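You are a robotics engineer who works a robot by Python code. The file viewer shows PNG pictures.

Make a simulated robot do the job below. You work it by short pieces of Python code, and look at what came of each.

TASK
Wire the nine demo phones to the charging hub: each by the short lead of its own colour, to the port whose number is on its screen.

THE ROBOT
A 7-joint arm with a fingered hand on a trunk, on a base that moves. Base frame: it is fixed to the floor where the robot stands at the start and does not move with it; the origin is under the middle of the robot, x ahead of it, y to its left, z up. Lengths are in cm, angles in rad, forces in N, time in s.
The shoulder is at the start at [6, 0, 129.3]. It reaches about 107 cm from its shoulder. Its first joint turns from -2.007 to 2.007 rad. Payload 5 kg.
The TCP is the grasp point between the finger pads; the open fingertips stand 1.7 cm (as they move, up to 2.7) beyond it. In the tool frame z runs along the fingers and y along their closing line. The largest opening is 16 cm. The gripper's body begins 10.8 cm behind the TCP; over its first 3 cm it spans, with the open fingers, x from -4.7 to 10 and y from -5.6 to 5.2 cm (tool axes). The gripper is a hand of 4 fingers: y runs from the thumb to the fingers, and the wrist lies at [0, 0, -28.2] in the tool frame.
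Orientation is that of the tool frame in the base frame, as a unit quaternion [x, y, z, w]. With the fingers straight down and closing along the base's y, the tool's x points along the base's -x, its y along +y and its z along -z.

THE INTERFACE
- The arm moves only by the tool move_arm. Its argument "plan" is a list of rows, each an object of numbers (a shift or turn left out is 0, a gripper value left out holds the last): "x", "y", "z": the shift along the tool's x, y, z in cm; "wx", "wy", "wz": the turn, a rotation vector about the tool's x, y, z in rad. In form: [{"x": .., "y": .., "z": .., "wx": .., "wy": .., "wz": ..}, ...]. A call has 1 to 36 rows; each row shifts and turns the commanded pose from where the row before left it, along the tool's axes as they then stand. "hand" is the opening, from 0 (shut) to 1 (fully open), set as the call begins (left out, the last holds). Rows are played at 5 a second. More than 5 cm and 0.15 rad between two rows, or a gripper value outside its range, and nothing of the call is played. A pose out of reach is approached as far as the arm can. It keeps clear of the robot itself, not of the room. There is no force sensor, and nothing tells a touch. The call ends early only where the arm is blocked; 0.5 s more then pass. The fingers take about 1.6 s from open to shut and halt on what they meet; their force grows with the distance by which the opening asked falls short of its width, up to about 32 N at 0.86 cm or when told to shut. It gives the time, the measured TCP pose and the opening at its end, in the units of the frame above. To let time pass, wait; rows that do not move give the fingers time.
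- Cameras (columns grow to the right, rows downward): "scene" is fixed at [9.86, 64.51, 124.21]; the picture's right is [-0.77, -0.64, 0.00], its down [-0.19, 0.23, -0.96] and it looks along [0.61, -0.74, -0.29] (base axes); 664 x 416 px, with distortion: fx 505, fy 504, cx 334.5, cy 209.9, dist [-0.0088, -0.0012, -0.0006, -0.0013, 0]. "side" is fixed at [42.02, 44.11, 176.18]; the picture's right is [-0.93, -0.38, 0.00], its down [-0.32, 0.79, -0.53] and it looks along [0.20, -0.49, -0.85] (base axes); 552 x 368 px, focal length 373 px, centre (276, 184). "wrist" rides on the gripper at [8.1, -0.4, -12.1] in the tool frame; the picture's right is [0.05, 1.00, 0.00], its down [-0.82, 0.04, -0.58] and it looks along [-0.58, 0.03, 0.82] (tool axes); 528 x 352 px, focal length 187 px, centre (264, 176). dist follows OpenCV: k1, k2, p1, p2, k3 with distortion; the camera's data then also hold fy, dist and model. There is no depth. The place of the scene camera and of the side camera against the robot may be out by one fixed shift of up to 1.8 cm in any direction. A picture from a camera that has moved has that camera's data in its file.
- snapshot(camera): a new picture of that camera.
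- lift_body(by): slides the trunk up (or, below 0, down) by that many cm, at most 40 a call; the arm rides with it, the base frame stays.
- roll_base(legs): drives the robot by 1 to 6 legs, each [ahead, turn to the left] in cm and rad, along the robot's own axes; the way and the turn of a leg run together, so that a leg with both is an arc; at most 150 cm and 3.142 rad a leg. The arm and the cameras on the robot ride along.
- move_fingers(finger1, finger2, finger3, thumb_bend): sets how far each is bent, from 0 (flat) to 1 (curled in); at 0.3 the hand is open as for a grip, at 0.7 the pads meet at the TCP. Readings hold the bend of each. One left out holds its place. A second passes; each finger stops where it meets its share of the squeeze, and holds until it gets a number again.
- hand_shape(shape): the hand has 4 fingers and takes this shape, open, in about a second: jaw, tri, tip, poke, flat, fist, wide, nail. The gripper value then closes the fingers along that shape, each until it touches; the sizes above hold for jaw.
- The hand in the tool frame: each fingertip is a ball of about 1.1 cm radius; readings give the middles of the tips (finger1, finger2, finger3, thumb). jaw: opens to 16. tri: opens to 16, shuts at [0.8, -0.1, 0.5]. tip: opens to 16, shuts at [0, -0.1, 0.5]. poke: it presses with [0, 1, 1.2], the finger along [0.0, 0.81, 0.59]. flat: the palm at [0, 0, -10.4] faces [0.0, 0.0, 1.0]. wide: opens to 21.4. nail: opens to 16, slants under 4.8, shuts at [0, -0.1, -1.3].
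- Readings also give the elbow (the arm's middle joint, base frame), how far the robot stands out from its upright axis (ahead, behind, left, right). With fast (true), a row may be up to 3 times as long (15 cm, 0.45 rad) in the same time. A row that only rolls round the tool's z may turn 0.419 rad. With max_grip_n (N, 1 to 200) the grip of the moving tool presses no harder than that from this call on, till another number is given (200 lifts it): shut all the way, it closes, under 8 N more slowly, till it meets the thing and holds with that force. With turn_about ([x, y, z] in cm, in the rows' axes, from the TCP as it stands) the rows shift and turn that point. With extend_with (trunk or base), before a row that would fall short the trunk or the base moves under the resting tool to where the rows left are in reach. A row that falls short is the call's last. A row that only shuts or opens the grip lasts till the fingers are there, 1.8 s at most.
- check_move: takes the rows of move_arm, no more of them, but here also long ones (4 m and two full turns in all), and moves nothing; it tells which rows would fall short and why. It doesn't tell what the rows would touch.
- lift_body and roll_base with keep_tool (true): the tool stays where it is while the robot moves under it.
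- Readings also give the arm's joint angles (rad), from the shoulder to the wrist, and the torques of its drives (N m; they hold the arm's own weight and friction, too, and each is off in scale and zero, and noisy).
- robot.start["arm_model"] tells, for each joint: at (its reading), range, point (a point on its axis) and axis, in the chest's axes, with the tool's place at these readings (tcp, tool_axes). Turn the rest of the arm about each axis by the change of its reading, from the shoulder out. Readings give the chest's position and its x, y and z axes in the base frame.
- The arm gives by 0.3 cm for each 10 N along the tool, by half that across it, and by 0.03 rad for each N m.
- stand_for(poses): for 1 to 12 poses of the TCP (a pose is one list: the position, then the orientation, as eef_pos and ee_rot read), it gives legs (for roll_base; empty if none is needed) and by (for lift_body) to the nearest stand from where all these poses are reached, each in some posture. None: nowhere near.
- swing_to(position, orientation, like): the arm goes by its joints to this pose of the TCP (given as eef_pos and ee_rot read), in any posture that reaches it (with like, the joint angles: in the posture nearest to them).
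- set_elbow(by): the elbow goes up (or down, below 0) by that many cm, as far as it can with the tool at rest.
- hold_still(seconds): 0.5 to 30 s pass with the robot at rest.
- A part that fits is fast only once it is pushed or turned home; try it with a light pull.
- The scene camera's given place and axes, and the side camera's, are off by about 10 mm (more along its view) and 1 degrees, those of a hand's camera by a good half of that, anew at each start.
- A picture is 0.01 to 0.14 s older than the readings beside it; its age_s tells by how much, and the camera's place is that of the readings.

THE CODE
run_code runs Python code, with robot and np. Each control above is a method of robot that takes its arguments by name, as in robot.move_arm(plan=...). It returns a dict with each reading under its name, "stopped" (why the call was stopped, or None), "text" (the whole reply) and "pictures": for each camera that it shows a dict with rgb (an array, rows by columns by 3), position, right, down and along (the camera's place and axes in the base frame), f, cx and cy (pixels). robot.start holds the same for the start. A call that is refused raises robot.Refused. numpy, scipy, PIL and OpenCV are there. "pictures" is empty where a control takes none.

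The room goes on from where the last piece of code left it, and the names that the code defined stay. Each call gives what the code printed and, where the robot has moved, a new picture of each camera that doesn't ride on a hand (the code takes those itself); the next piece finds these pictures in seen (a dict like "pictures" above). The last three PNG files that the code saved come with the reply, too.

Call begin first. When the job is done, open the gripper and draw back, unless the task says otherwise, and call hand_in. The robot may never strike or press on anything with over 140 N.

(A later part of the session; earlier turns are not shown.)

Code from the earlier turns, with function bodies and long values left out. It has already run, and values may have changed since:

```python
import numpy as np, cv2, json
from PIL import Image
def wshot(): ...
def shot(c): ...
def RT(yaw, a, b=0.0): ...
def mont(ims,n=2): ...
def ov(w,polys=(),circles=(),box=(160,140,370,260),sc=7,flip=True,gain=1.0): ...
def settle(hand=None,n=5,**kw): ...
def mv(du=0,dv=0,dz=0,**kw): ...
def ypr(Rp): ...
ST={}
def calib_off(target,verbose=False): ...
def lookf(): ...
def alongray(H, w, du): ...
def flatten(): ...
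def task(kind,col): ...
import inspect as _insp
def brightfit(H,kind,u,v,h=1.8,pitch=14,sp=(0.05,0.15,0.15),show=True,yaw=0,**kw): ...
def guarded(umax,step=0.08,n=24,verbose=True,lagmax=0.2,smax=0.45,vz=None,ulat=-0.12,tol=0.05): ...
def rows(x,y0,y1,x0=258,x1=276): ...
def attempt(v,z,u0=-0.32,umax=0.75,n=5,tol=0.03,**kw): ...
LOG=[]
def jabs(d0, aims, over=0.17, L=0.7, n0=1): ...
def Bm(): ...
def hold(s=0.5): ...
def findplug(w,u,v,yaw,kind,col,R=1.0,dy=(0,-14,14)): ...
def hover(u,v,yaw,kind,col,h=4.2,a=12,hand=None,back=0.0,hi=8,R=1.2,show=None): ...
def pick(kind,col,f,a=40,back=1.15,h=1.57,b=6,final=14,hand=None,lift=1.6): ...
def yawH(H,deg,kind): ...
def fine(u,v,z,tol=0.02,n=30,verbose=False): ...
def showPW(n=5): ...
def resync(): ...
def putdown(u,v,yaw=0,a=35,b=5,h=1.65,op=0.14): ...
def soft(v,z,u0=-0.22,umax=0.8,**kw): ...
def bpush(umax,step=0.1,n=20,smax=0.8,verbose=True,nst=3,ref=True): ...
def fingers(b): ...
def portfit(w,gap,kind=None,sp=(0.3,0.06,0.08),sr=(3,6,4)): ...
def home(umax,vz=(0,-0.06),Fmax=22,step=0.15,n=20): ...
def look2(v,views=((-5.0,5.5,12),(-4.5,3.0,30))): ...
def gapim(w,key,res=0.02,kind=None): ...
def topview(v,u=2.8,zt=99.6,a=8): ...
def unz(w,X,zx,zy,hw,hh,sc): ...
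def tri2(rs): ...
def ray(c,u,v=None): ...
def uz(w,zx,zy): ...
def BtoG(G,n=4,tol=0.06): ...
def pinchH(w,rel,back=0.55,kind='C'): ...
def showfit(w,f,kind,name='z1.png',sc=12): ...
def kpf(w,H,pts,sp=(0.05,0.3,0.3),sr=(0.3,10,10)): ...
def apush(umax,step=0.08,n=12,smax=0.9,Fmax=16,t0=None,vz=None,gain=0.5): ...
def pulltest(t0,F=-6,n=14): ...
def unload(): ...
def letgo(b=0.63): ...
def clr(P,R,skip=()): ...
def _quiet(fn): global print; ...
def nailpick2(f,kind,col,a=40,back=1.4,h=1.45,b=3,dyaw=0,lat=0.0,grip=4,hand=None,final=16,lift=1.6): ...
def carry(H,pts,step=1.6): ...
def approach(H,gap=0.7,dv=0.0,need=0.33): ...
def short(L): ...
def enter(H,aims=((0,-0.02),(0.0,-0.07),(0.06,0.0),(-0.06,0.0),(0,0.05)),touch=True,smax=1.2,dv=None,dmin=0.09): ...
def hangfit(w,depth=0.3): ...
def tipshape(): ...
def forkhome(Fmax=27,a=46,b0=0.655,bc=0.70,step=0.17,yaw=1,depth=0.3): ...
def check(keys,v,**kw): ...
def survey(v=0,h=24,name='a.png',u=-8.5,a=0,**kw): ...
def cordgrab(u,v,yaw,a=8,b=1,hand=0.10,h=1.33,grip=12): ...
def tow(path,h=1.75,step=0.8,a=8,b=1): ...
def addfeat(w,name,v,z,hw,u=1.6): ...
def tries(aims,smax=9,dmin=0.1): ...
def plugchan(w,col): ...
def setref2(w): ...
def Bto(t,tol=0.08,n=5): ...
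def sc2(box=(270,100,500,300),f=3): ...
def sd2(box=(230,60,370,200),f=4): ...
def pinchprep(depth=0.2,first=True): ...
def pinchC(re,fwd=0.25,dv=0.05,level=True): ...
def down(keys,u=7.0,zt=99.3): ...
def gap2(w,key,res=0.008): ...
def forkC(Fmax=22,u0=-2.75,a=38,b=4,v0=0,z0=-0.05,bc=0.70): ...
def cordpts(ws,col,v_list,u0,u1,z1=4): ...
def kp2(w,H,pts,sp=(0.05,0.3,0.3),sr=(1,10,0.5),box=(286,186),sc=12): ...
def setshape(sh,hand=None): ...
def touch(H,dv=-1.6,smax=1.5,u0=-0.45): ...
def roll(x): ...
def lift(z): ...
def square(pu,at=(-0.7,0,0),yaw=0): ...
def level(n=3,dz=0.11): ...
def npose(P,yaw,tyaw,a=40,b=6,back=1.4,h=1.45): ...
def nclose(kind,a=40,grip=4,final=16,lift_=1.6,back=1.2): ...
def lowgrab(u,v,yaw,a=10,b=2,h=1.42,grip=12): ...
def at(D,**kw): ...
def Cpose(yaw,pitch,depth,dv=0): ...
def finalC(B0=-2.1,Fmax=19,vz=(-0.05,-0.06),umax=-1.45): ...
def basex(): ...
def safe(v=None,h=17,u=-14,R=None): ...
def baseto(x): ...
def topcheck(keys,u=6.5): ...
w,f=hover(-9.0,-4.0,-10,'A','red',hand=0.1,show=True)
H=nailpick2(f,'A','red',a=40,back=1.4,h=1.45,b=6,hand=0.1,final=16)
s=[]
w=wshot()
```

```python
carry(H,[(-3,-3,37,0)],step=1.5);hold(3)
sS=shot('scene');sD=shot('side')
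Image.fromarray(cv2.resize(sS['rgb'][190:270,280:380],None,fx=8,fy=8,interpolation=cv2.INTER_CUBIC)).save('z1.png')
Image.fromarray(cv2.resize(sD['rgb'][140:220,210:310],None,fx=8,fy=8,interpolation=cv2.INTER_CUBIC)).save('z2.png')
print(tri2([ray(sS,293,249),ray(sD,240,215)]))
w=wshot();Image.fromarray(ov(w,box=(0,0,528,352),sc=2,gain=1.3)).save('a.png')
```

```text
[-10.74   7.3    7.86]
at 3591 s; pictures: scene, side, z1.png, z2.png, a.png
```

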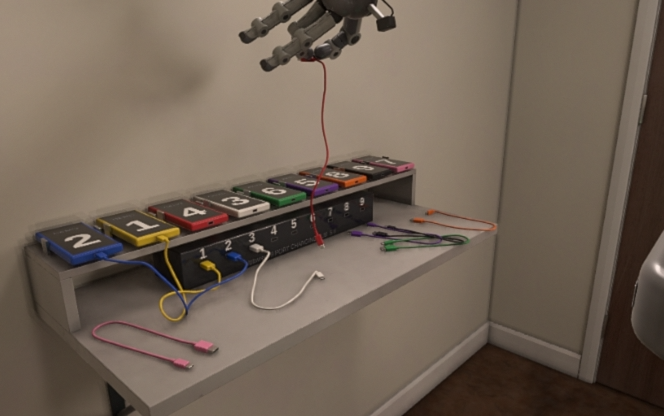

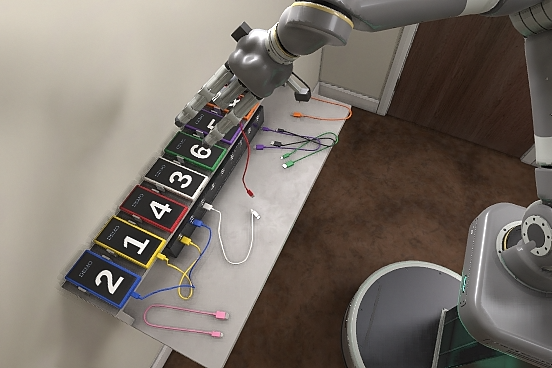

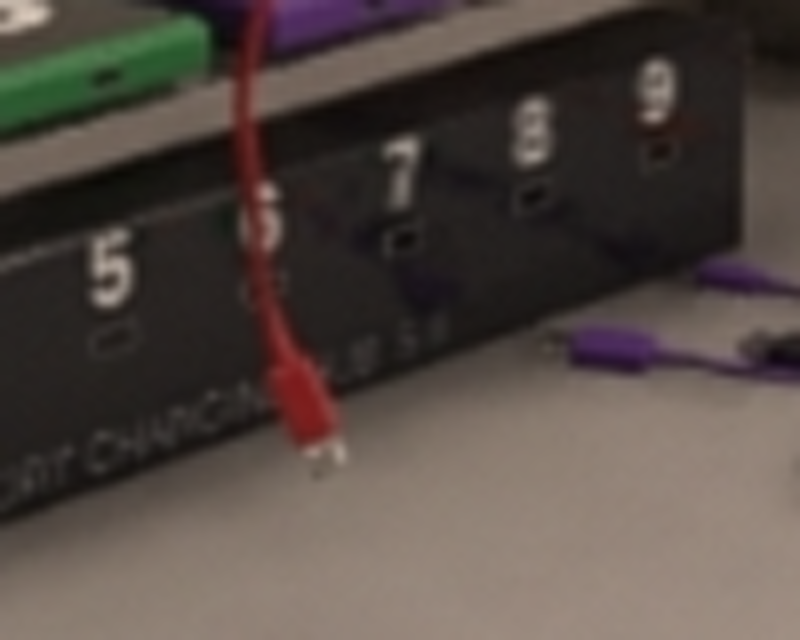

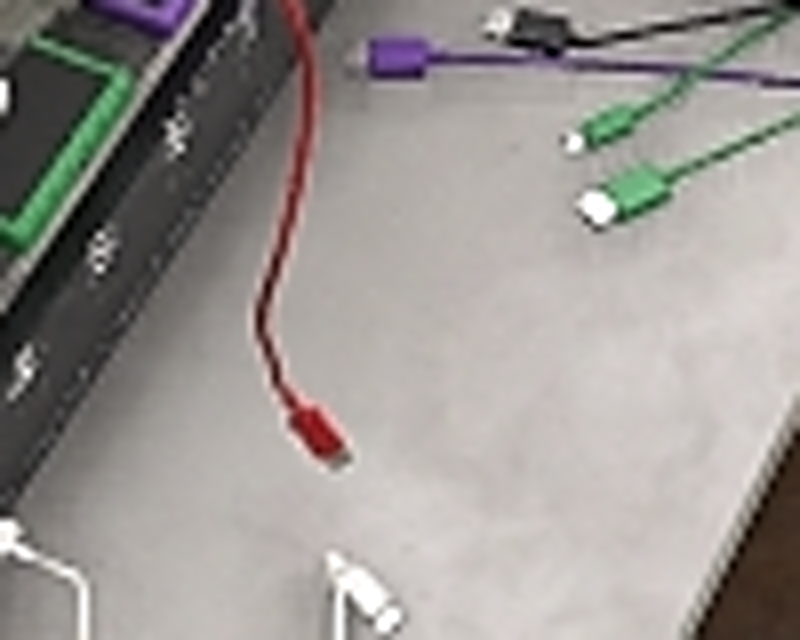

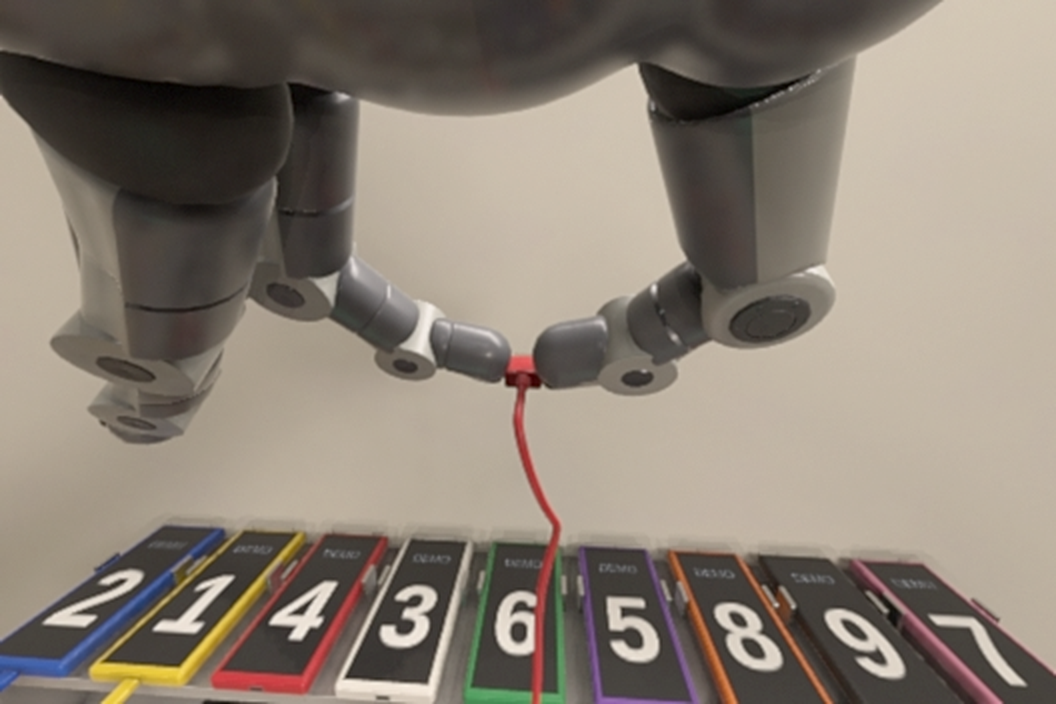

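```python
carry(H,[(-4.5,0,35,35),(-4.5,0,35,72)],step=1.5);hold(4)
s=[]
def two(): return np.hstack([sc2((280,190,420,300),3),sd2((205,130,345,240),3)])
s.append(two())
for u,v,h,y in [(-4.5,0,31.3,72),(-7.5,0,29.5,72),(-11,0,26.7,72)]:
    carry(H,[(u,v,h,y)],step=0.7);s.append(two())
Image.fromarray(mont(s,2)).save('z2.png')
```

```text
at 3607 s; pictures: scene, side, z2.png
```

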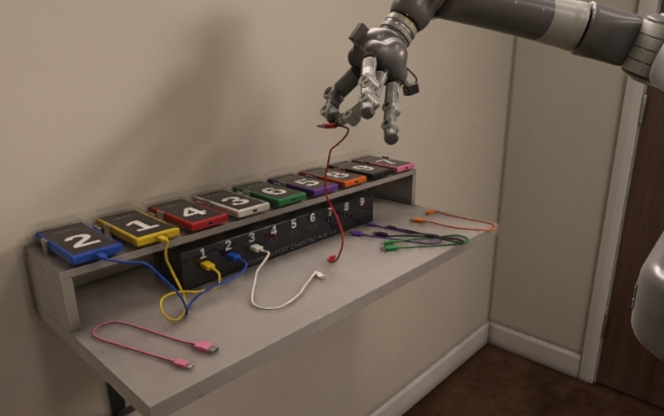

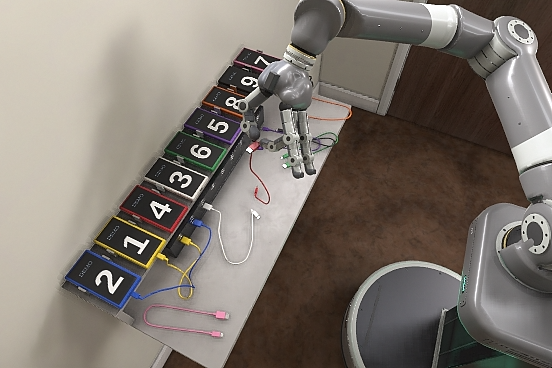

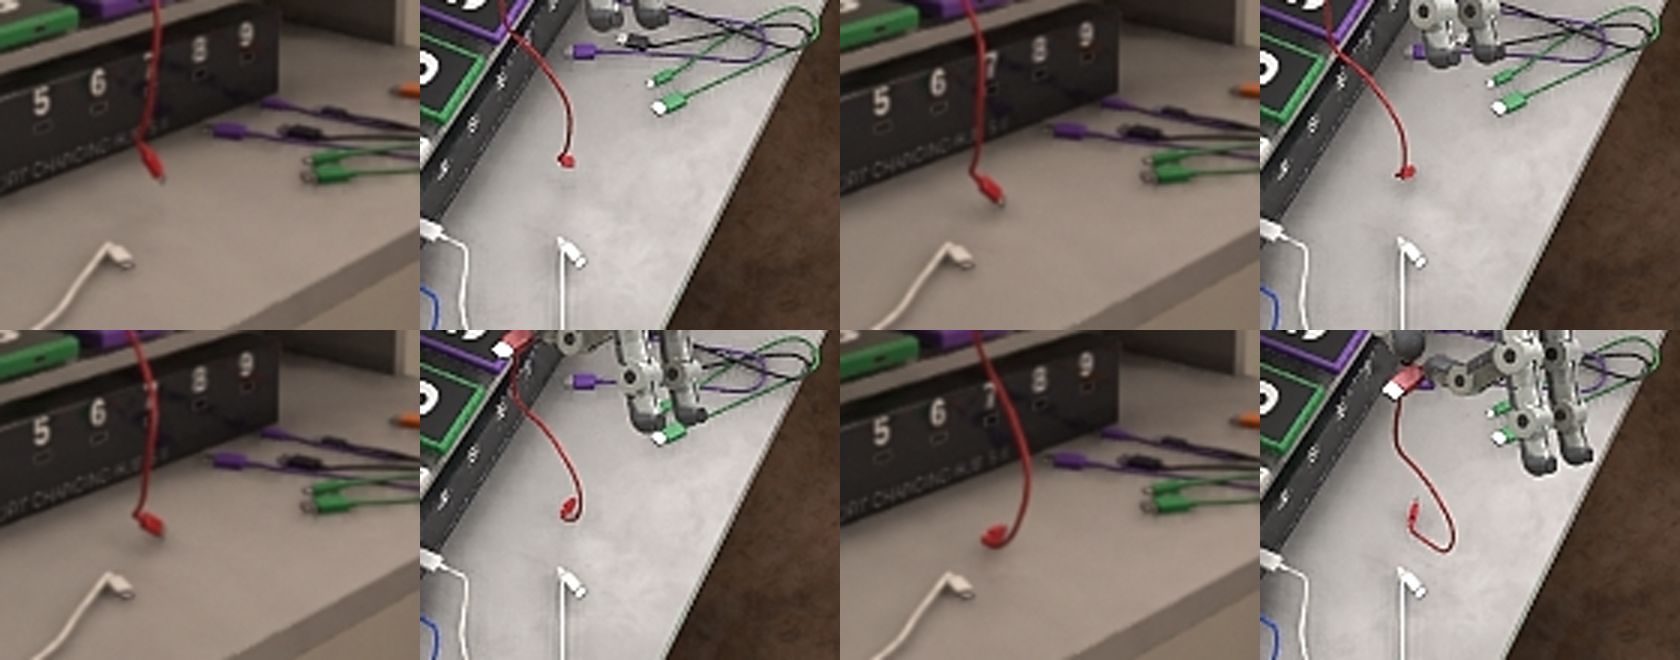

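```python
s=[]
for u,v,h,y in [(-15,-1,25,72),(-18.5,-2,23,72),(-20,-1.5,20,72),(-20,2,16.5,65)]:
    carry(H,[(u,v,h,y)],step=0.8);s.append(two())
Image.fromarray(mont(s,2)).save('z2.png')
```

```text
at 3614 s; pictures: scene, side, z2.png
```

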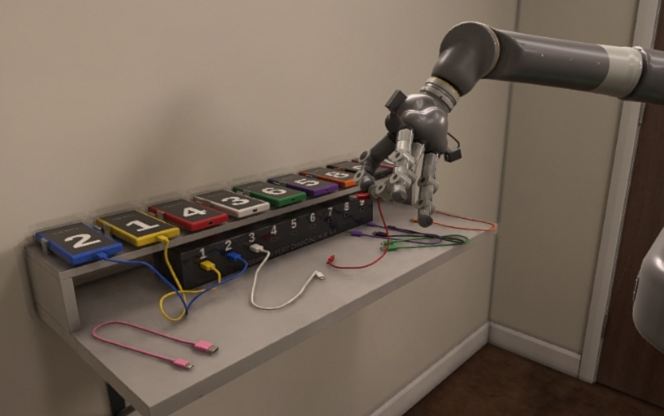

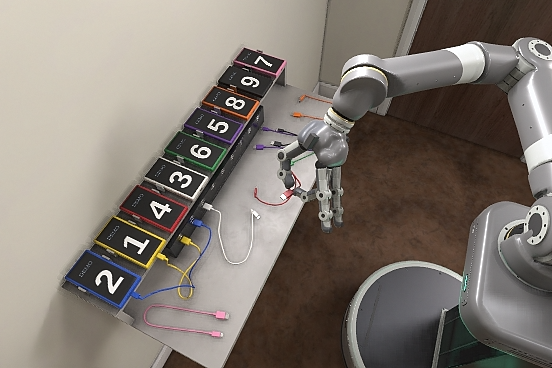

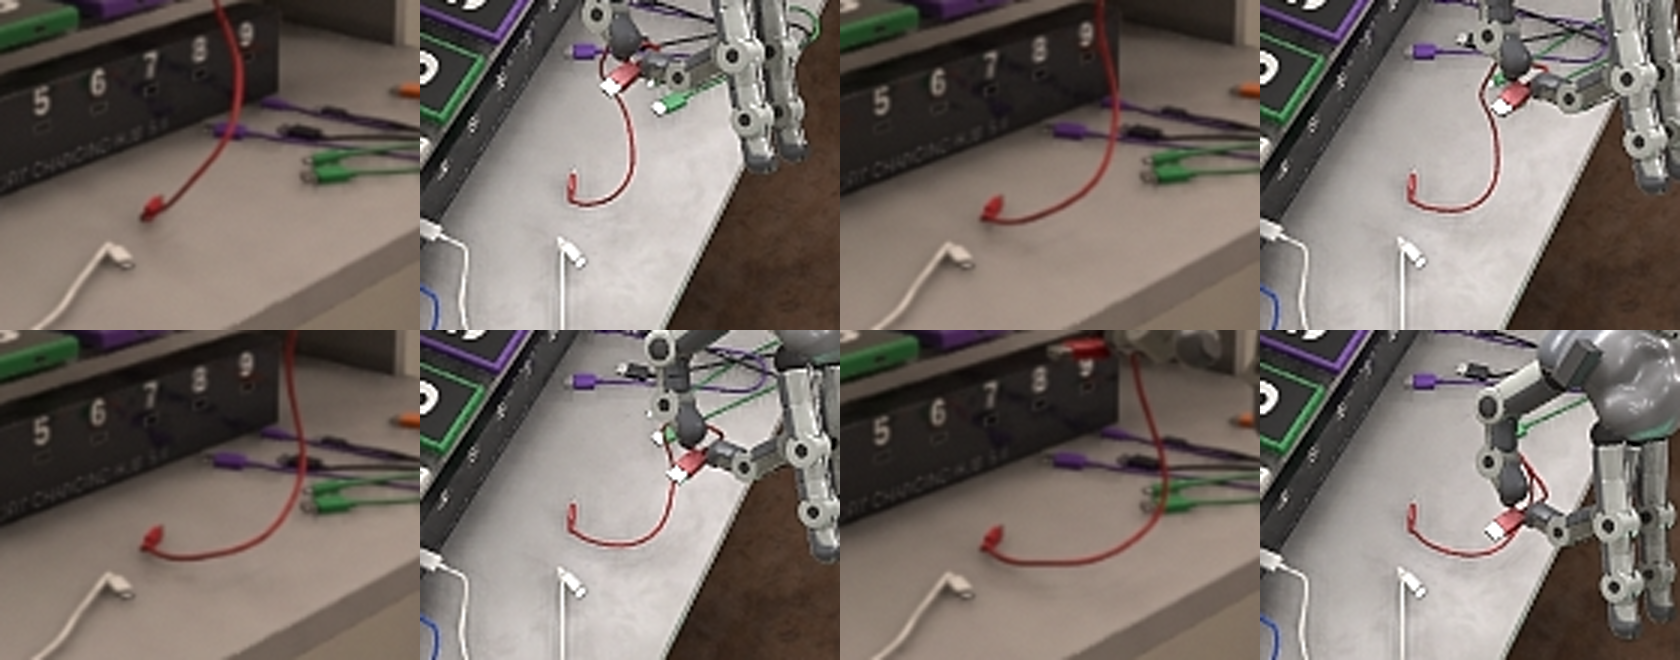

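```python
s=[]
for u,v,h,y in [(-24,2,19.5,60),(-25,2,21,30),(-22,2,19,0),(-17,3,14,0)]:
    carry(H,[(u,v,h,y)],step=0.8);s.append(two())
Image.fromarray(mont(s,2)).save('z2.png')
```

```text
at 3622 s; pictures: scene, side, z2.png
```

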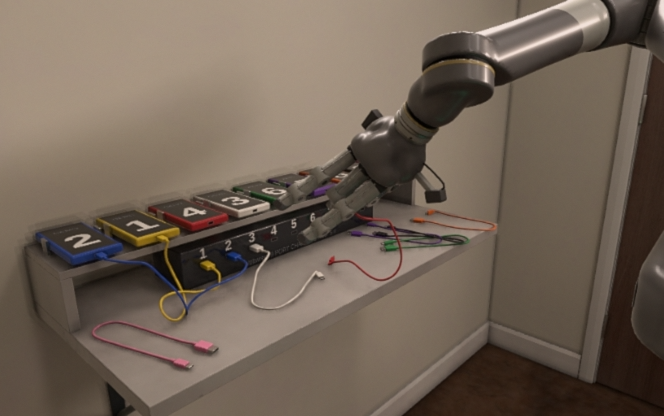

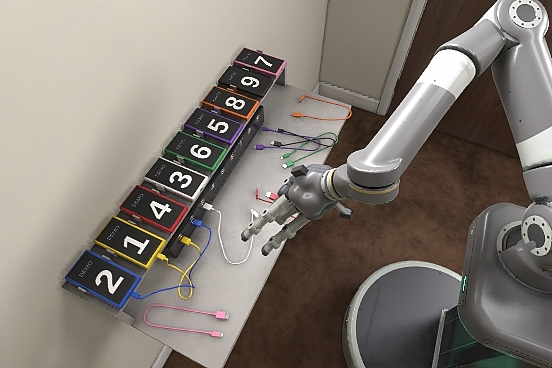

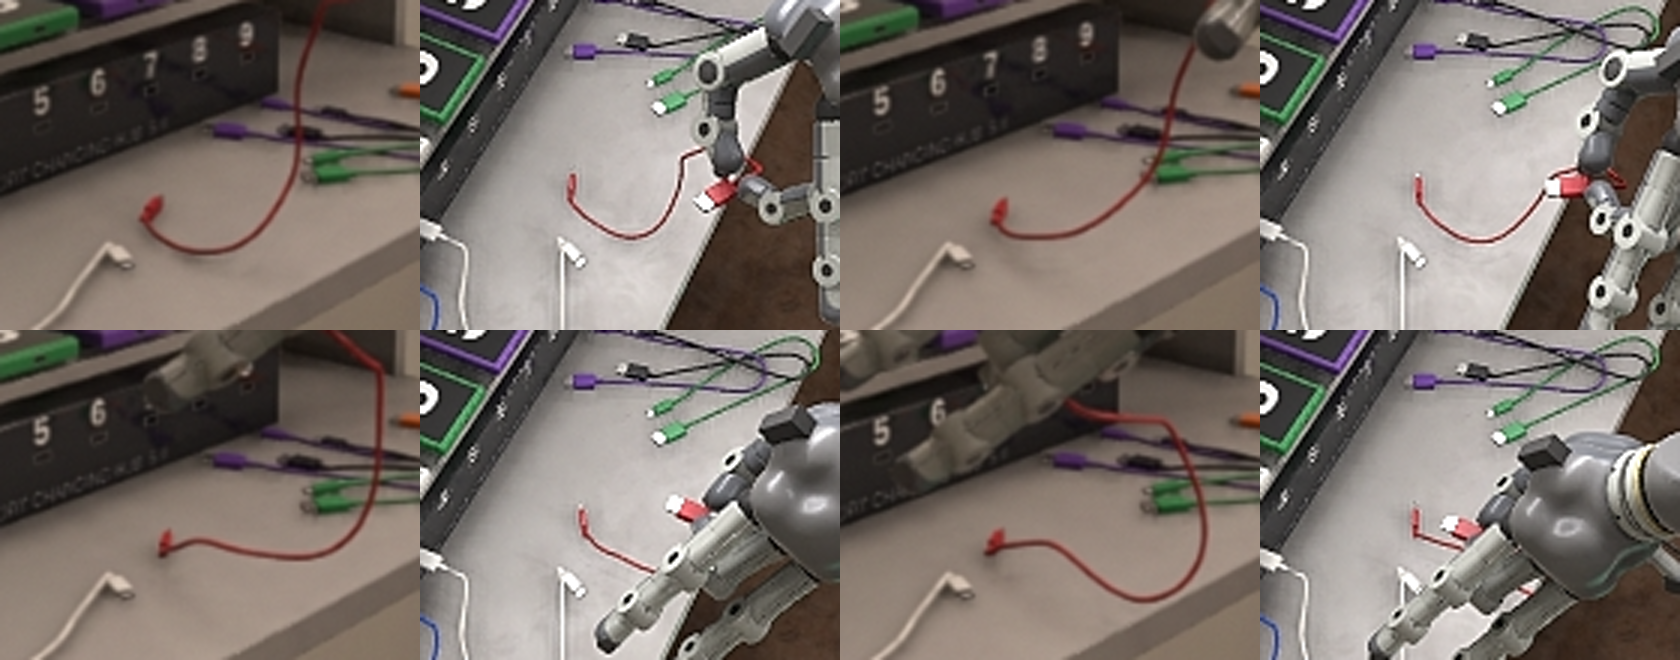

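```python
s=[]
for u,v,h,y in [(-14,7,10,0),(-9,6,6.5,0),(-7,2,5,0)]:
    carry(H,[(u,v,h,y)],step=1.0);s.append(two())
calib_off(None)
H=brightfit(H,'A',-6.5,0,h=2.8,pitch=12,sp=(0.05,0.2,0.15),sr=(5,4,6));wb=ST['wb'];s.append(two())
Image.fromarray(mont(s,2)).save('z2.png')
```

```text
edges {'left': (0.32, 4), 'right': (0.92, 3), 'botL': (-0.04, 3), 'botR': (-0.02, 3), 'rearL': (0.54, 4), 'rearR': (-0.51, 3), 'tip': (-0.0, 5)}
 [-6.67  0.15 87.94] [-1.58 -9.92  1.27] rms 0.5 n 25 dx [ 0.01 -0.1  -0.07  1.42 -1.98 -1.76]
at 3630 s; pictures: scene, side, z1.png, z2.png
```

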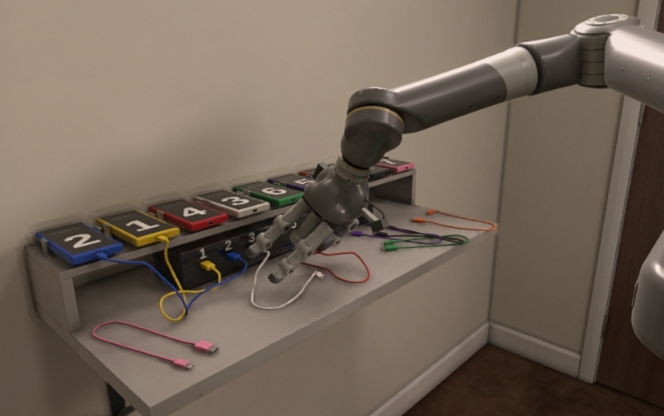

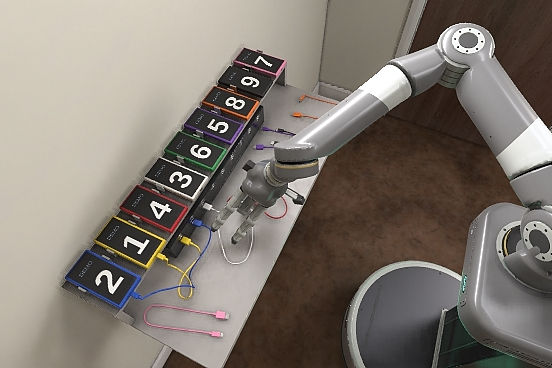

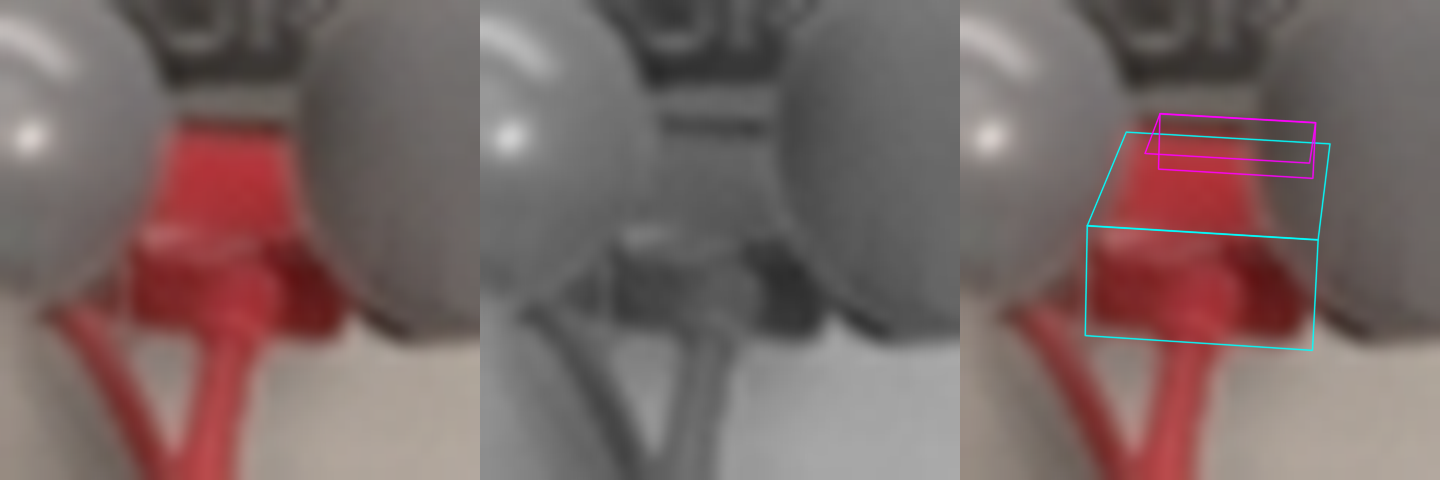

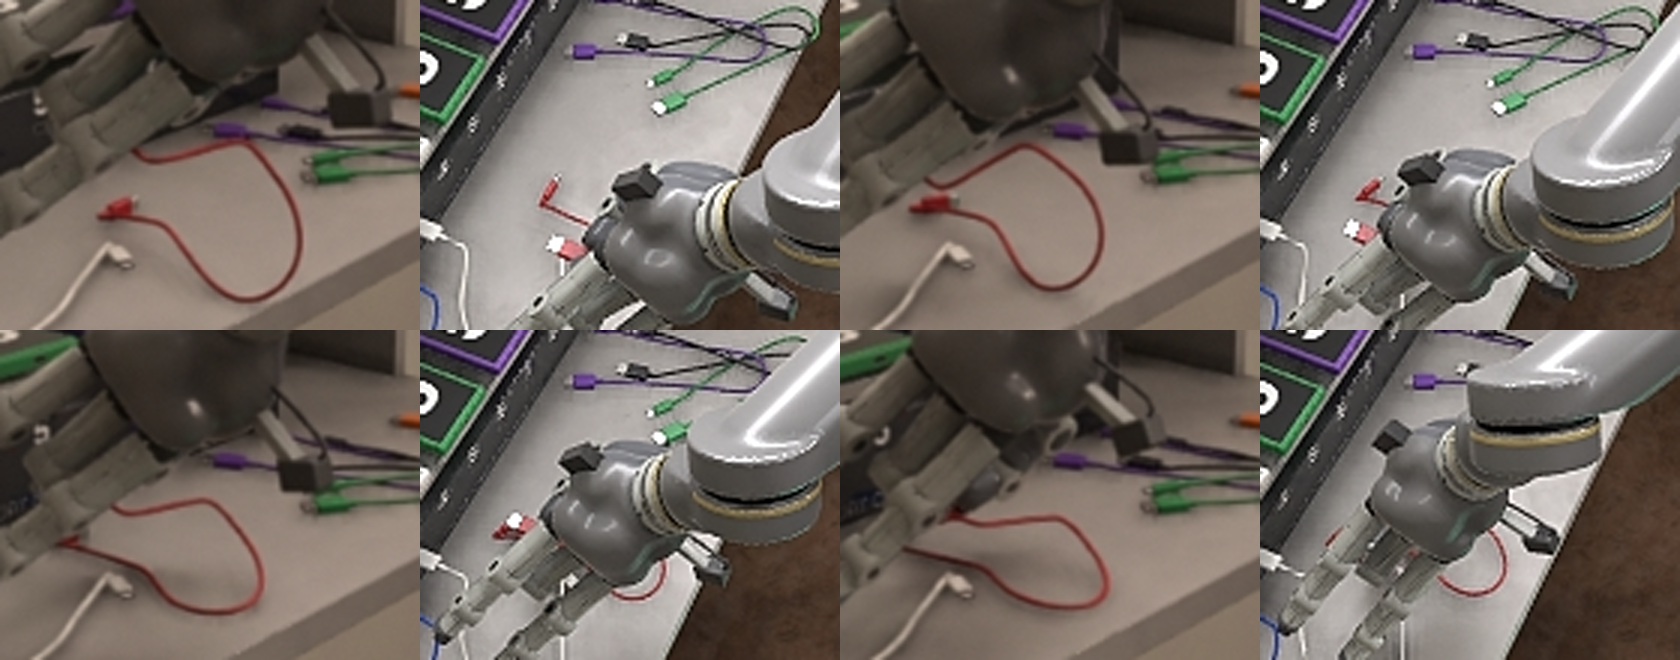

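```python
H=brightfit(H,'A',-7.5,-3.0,h=2.6,pitch=12,sp=(0.05,0.2,0.15),sr=(5,4,6));wb=ST['wb']
Image.fromarray(ov(wb,box=(170,60,360,230),sc=4,gain=1.3)).save('a.png');print(H[0],ypr(RT(0,40)*H[1]))
```

```text
edges {'left': (0.23, 4), 'right': (0.81, 3), 'botL': (-0.01, 3), 'botR': (-0.06, 3), 'rearL': (0.52, 4), 'rearR': (0.1, 3), 'tip': (-0.0, 7), 'shL': (-0.0, 2)}
 [-7.58 -2.63 87.78] [  2.2  -12.04   1.23] rms 0.35 n 29 dx [ 0.01  0.05 -0.01  0.8   0.17  1.87]
[-0.37 -0.17  0.58] [3.62 1.85 1.19]
at 3631 s; pictures: scene, side, z1.png, a.png
```

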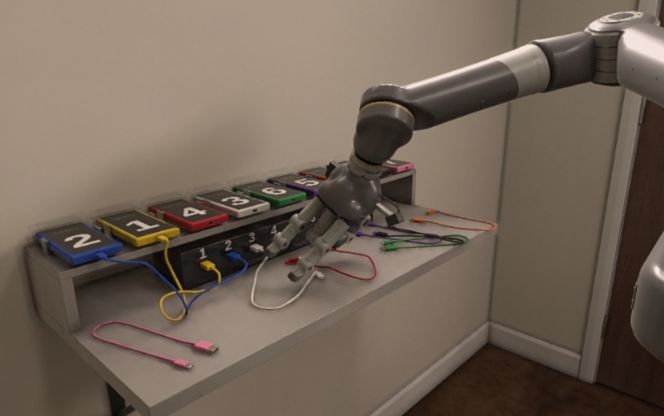

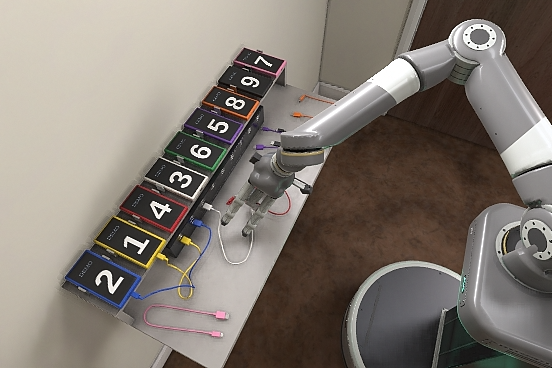

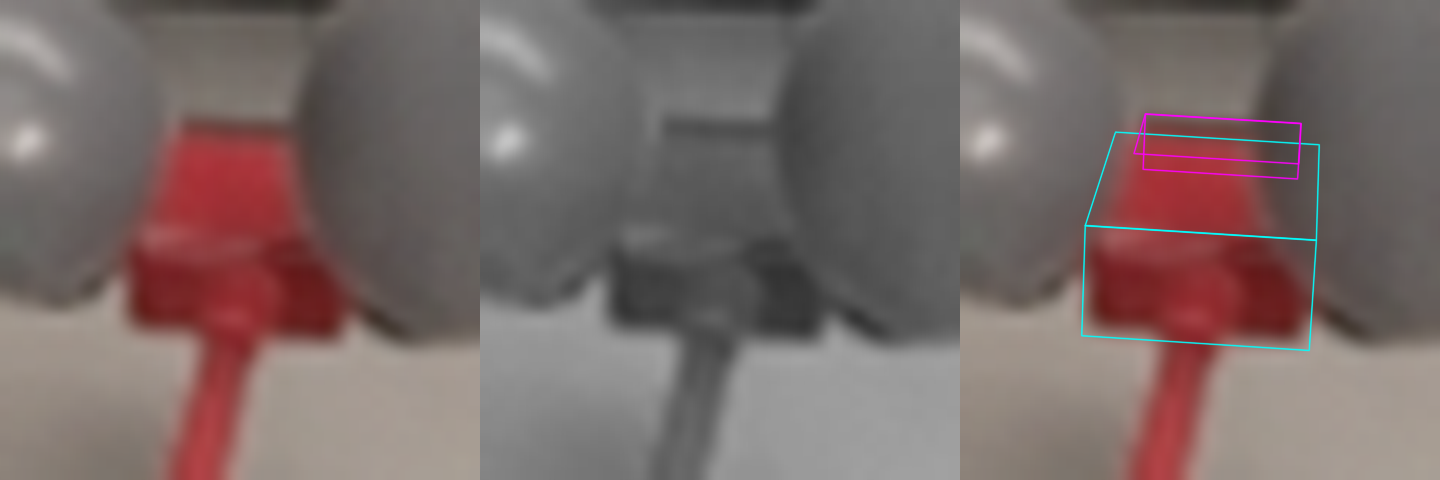

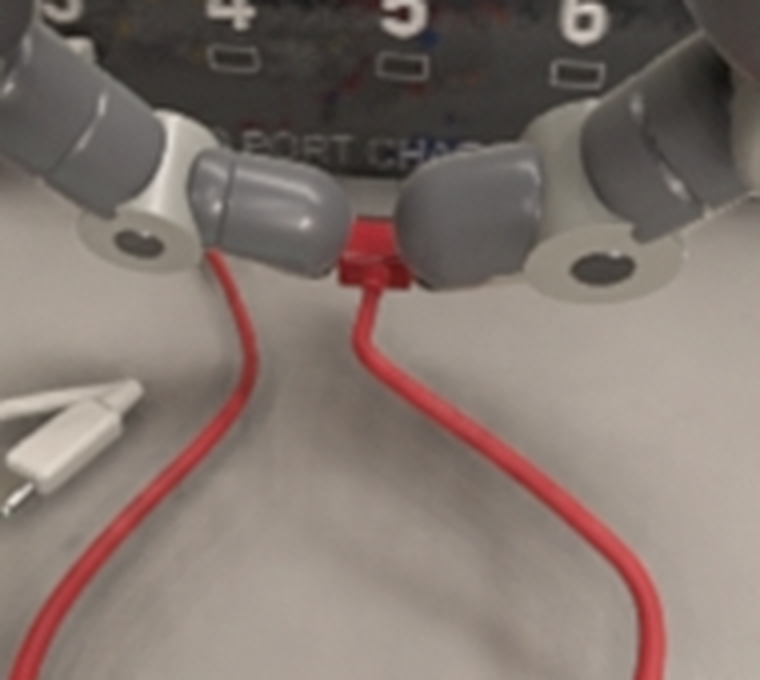

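```python
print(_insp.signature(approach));print(LOG[-14:])
H=alongray(yawH(H,0.6,'A'),wb,0.11);carry(H,[(-6,0,3.9,0)])
why,d0=touch(H);print(why,d0)
Image.fromarray(sc2((220,190,400,320),5)).save('z2.png')
```

```text
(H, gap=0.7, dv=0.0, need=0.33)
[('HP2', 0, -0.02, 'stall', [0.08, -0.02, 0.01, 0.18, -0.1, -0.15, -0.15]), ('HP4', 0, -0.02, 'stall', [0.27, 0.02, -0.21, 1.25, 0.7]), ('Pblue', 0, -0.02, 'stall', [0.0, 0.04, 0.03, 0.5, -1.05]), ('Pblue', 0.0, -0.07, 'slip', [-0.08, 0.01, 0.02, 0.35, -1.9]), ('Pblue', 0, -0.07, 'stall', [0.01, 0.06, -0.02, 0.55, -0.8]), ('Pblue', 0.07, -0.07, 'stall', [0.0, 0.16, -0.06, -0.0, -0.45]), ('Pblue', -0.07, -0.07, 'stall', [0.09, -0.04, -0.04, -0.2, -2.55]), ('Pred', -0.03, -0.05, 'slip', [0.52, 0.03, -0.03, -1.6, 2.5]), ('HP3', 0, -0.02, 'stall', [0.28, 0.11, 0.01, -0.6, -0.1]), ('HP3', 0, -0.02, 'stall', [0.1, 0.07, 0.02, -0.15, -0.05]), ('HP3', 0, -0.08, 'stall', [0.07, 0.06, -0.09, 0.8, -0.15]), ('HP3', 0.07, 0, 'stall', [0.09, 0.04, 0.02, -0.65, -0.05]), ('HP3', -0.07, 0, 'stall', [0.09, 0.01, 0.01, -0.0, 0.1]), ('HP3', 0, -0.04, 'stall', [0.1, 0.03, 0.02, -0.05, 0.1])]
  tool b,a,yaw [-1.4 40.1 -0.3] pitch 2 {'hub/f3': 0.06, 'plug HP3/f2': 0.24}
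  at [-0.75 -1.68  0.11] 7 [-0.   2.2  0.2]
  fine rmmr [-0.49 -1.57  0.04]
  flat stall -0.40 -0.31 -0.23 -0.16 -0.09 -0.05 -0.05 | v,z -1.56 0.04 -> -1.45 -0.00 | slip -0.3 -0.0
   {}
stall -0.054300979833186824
at 3643 s; pictures: scene, side, z2.png
```

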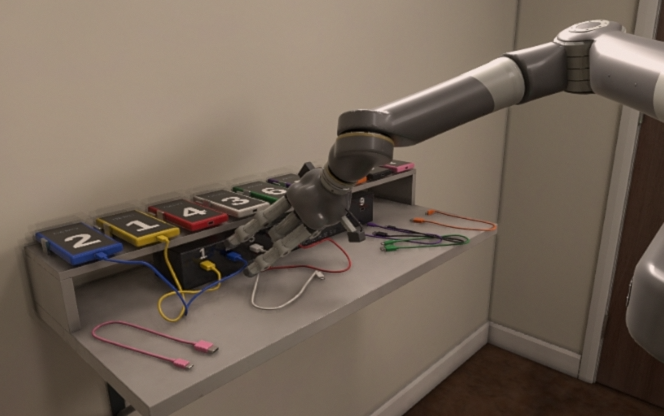

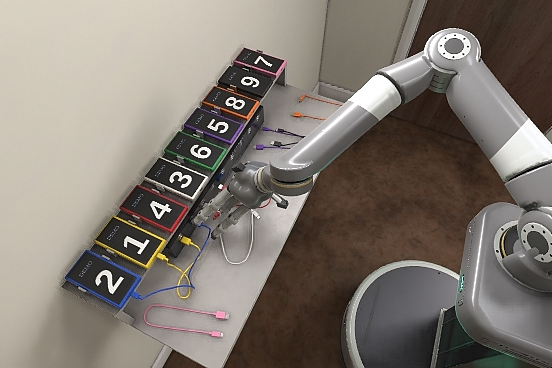

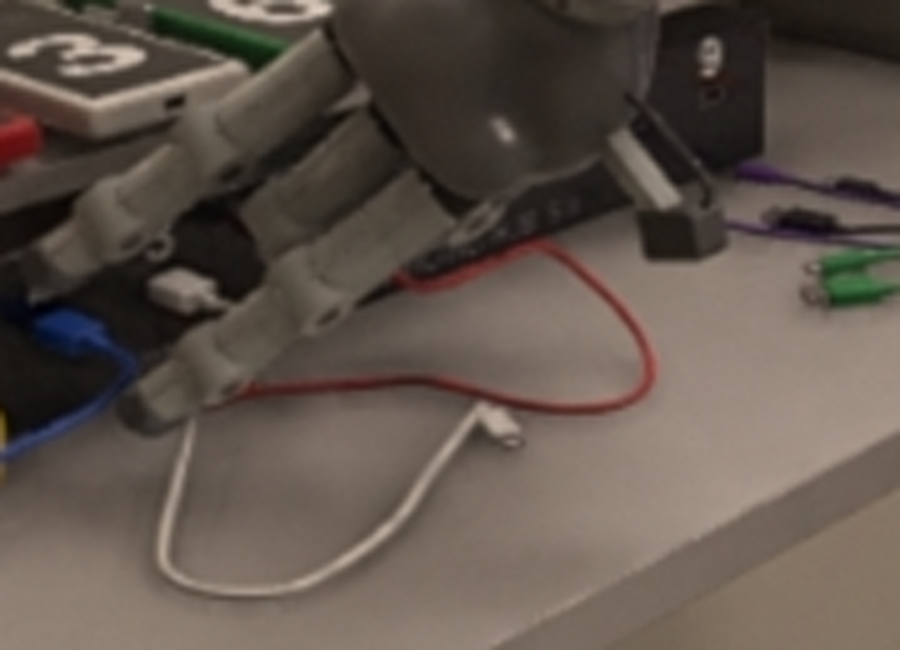

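```python
ST['H']=H=alongray(H,wb,-d0);square(2,yaw=1.5)
res=tries([(0,-0.04),(0.05,-0.04),(-0.05,-0.04),(0,0.03),(0,-0.1)],smax=1.5,dmin=0.05);print(res)
```

```text
sq [-0.88 -0.05  0.05] [ 1.5  1.9 -0.1] {'hub/f3': 0.44, 'plug HP3/f2': 0.41}
  fine M [-0.31 -0.01 -0.02]
  port stall -0.31 -0.25 -0.12 -0.02 0.05 0.09 0.10 0.10 0.13 | v,z -0.01 -0.02 -> 0.02 0.01 | slip -0.4 -0.1
in
at 3651 s; pictures: scene, side, a.png
```

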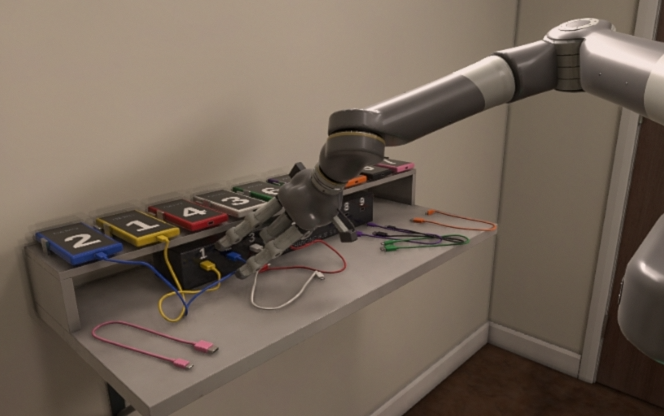

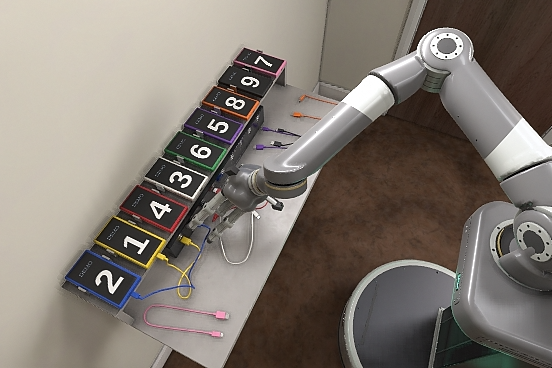

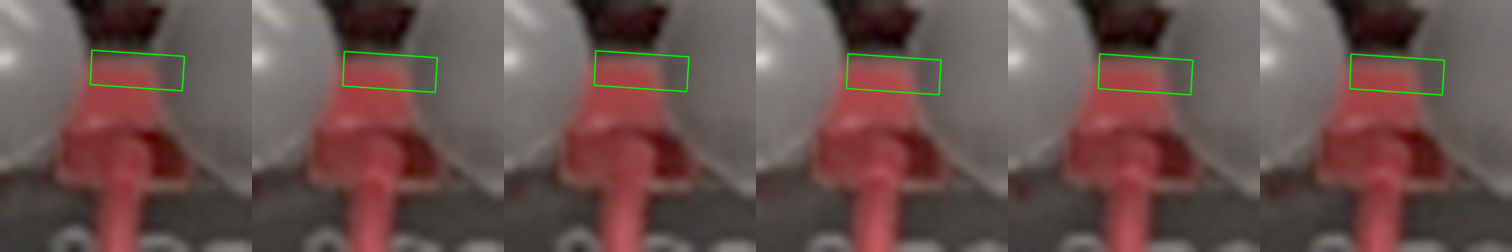

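```python
level(n=2)
unload();lookf();setref2(ST['w']);z0=ST['e'][2];print(ST['e'])
why,L=apush(0.45,Fmax=7,vz=(0,z0));showPW(6)
```

```text
[0.14 0.02 0.01] [-0.2  0.   0. ] [-2.   0.1 -0.6]
   [ 0.14 -0.    0.04] [-0.4 -0.   0.2] [ 0.2 -0.7 -0.3]
   slip [0.24 -0.03 0.16|-1.1 -0.2] [0.25 -0.02 0.21|-1.8 -0.2]
[ 0.24 -0.02  0.19]
   far [0.24 -0.02 0.18|0.0 -0.1|-0 0 1] [0.25 -0.01 0.18|0.1 0.0|3 -1 0] [0.25 -0.02 0.17|0.1 0.0|4 1 -0] [0.28 -0.01 0.17|0.1 -0.0|5 1 0] [0.31 -0.01 0.17|0.0 0.0|5 -0 0] [0.45 0.02 0.20|-0.5 0.0|5 -0 1]
at 3656 s; pictures: scene, side, a.png
```

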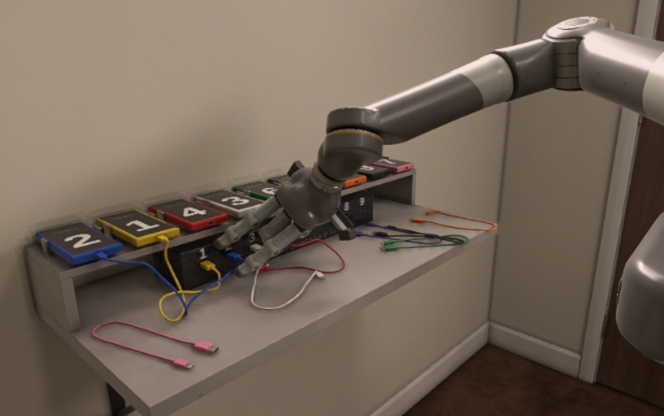

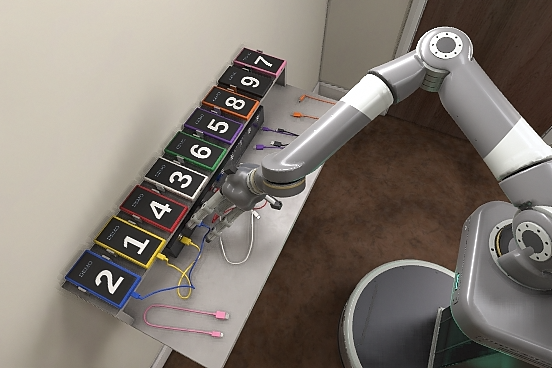

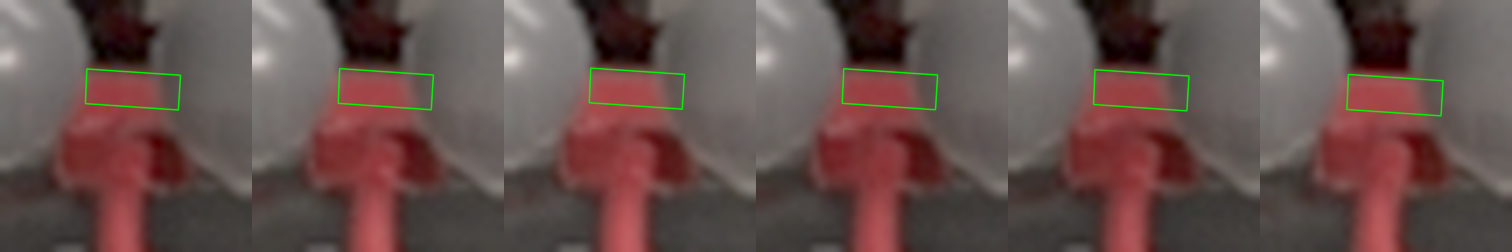

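```python
t0=ST['t0'];why,L=apush(0.56,Fmax=10,vz=(0,0.17),t0=t0,step=0.06,smax=1.3);dep=ST['e'][0]
unload();settle(0.10);w=wshot();flatten()
mv(-1.5,0,0.9,check=False,step=0.6);mv(-2,0,1.0,step=1.2);baseto(0)
Image.fromarray(sc2((220,190,400,320),5)).save('z2.png');w2=wshot()
Image.fromarray(mont([ov(x,box=(234,130,294,200),sc=7,gain=1.5) for x in (w,w2)],2)).save('z1.png')
```

```text
far [0.46 0.03 0.20|-0.6 -0.0|9 0 0] [0.53 0.00 0.29|-1.5 0.0|8 -0 -1] [0.54 0.00 0.26|-1.4 -0.1|9 0 -1] [0.63 0.01 0.14|-0.6 -0.5|5 1 0]
  idle [2.91, 12.31, -1.32] [-3.03, 12.7, -1.69]
at 3669 s; pictures: scene, side, z2.png, z1.png
```

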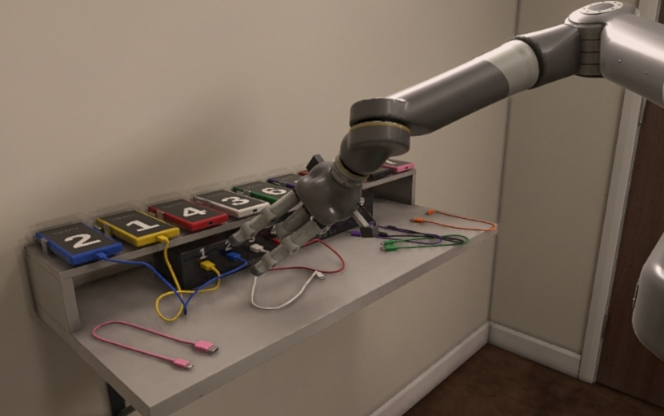

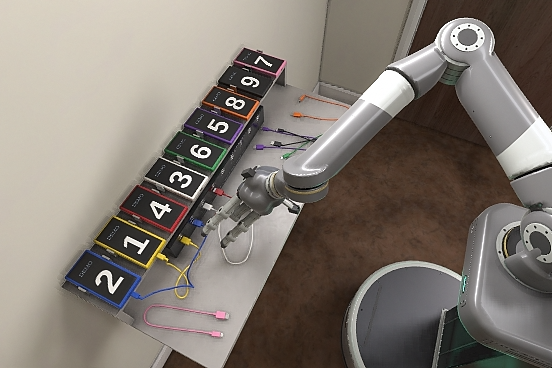

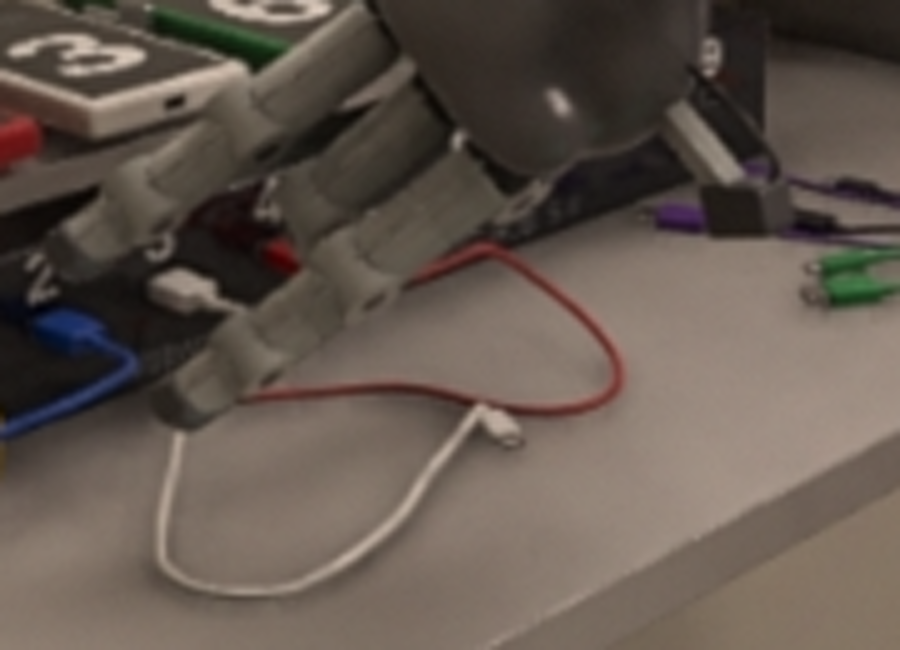

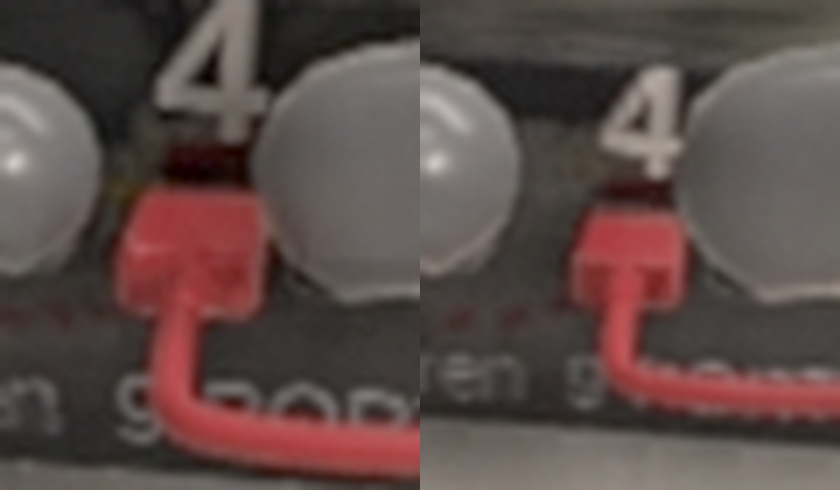

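```python
why,L=forkhome(a=48,depth=0.55)
Image.fromarray(sc2((220,190,400,320),5)).save('z2.png')
```

```text
hang yaw 0 pitch 4 rear [-2.5  -0.   -0.21] score 0.218
   force [-3.71 0.01 -0.14|-1 -3 2|2.35] [-3.66 0.05 -0.15|5 1 -1|2.40] [-3.41 0.46 -0.02|4 -0 -1|3.02] [-3.51 -0.30 0.10|4 -3 0|2.54] [-3.49 -0.28 -0.02|13 1 -0|2.47] [-3.19 -0.26 -0.06|12 2 -1|2.47] [-3.12 -0.24 -0.03|13 2 -0|2.47] [-3.08 -0.19 0.00|16 2 0|2.47] [-3.07 -0.15 0.00|19 2 -0|2.47] [-3.04 -0.10 -0.03|21 4 2|2.47] [-3.03 -0.08 -0.05|26 4 -2|2.47] [-3.00 -0.08 -0.08|30 4 0|2.47]
at 3689 s; pictures: scene, side, a.png, z2.png
```

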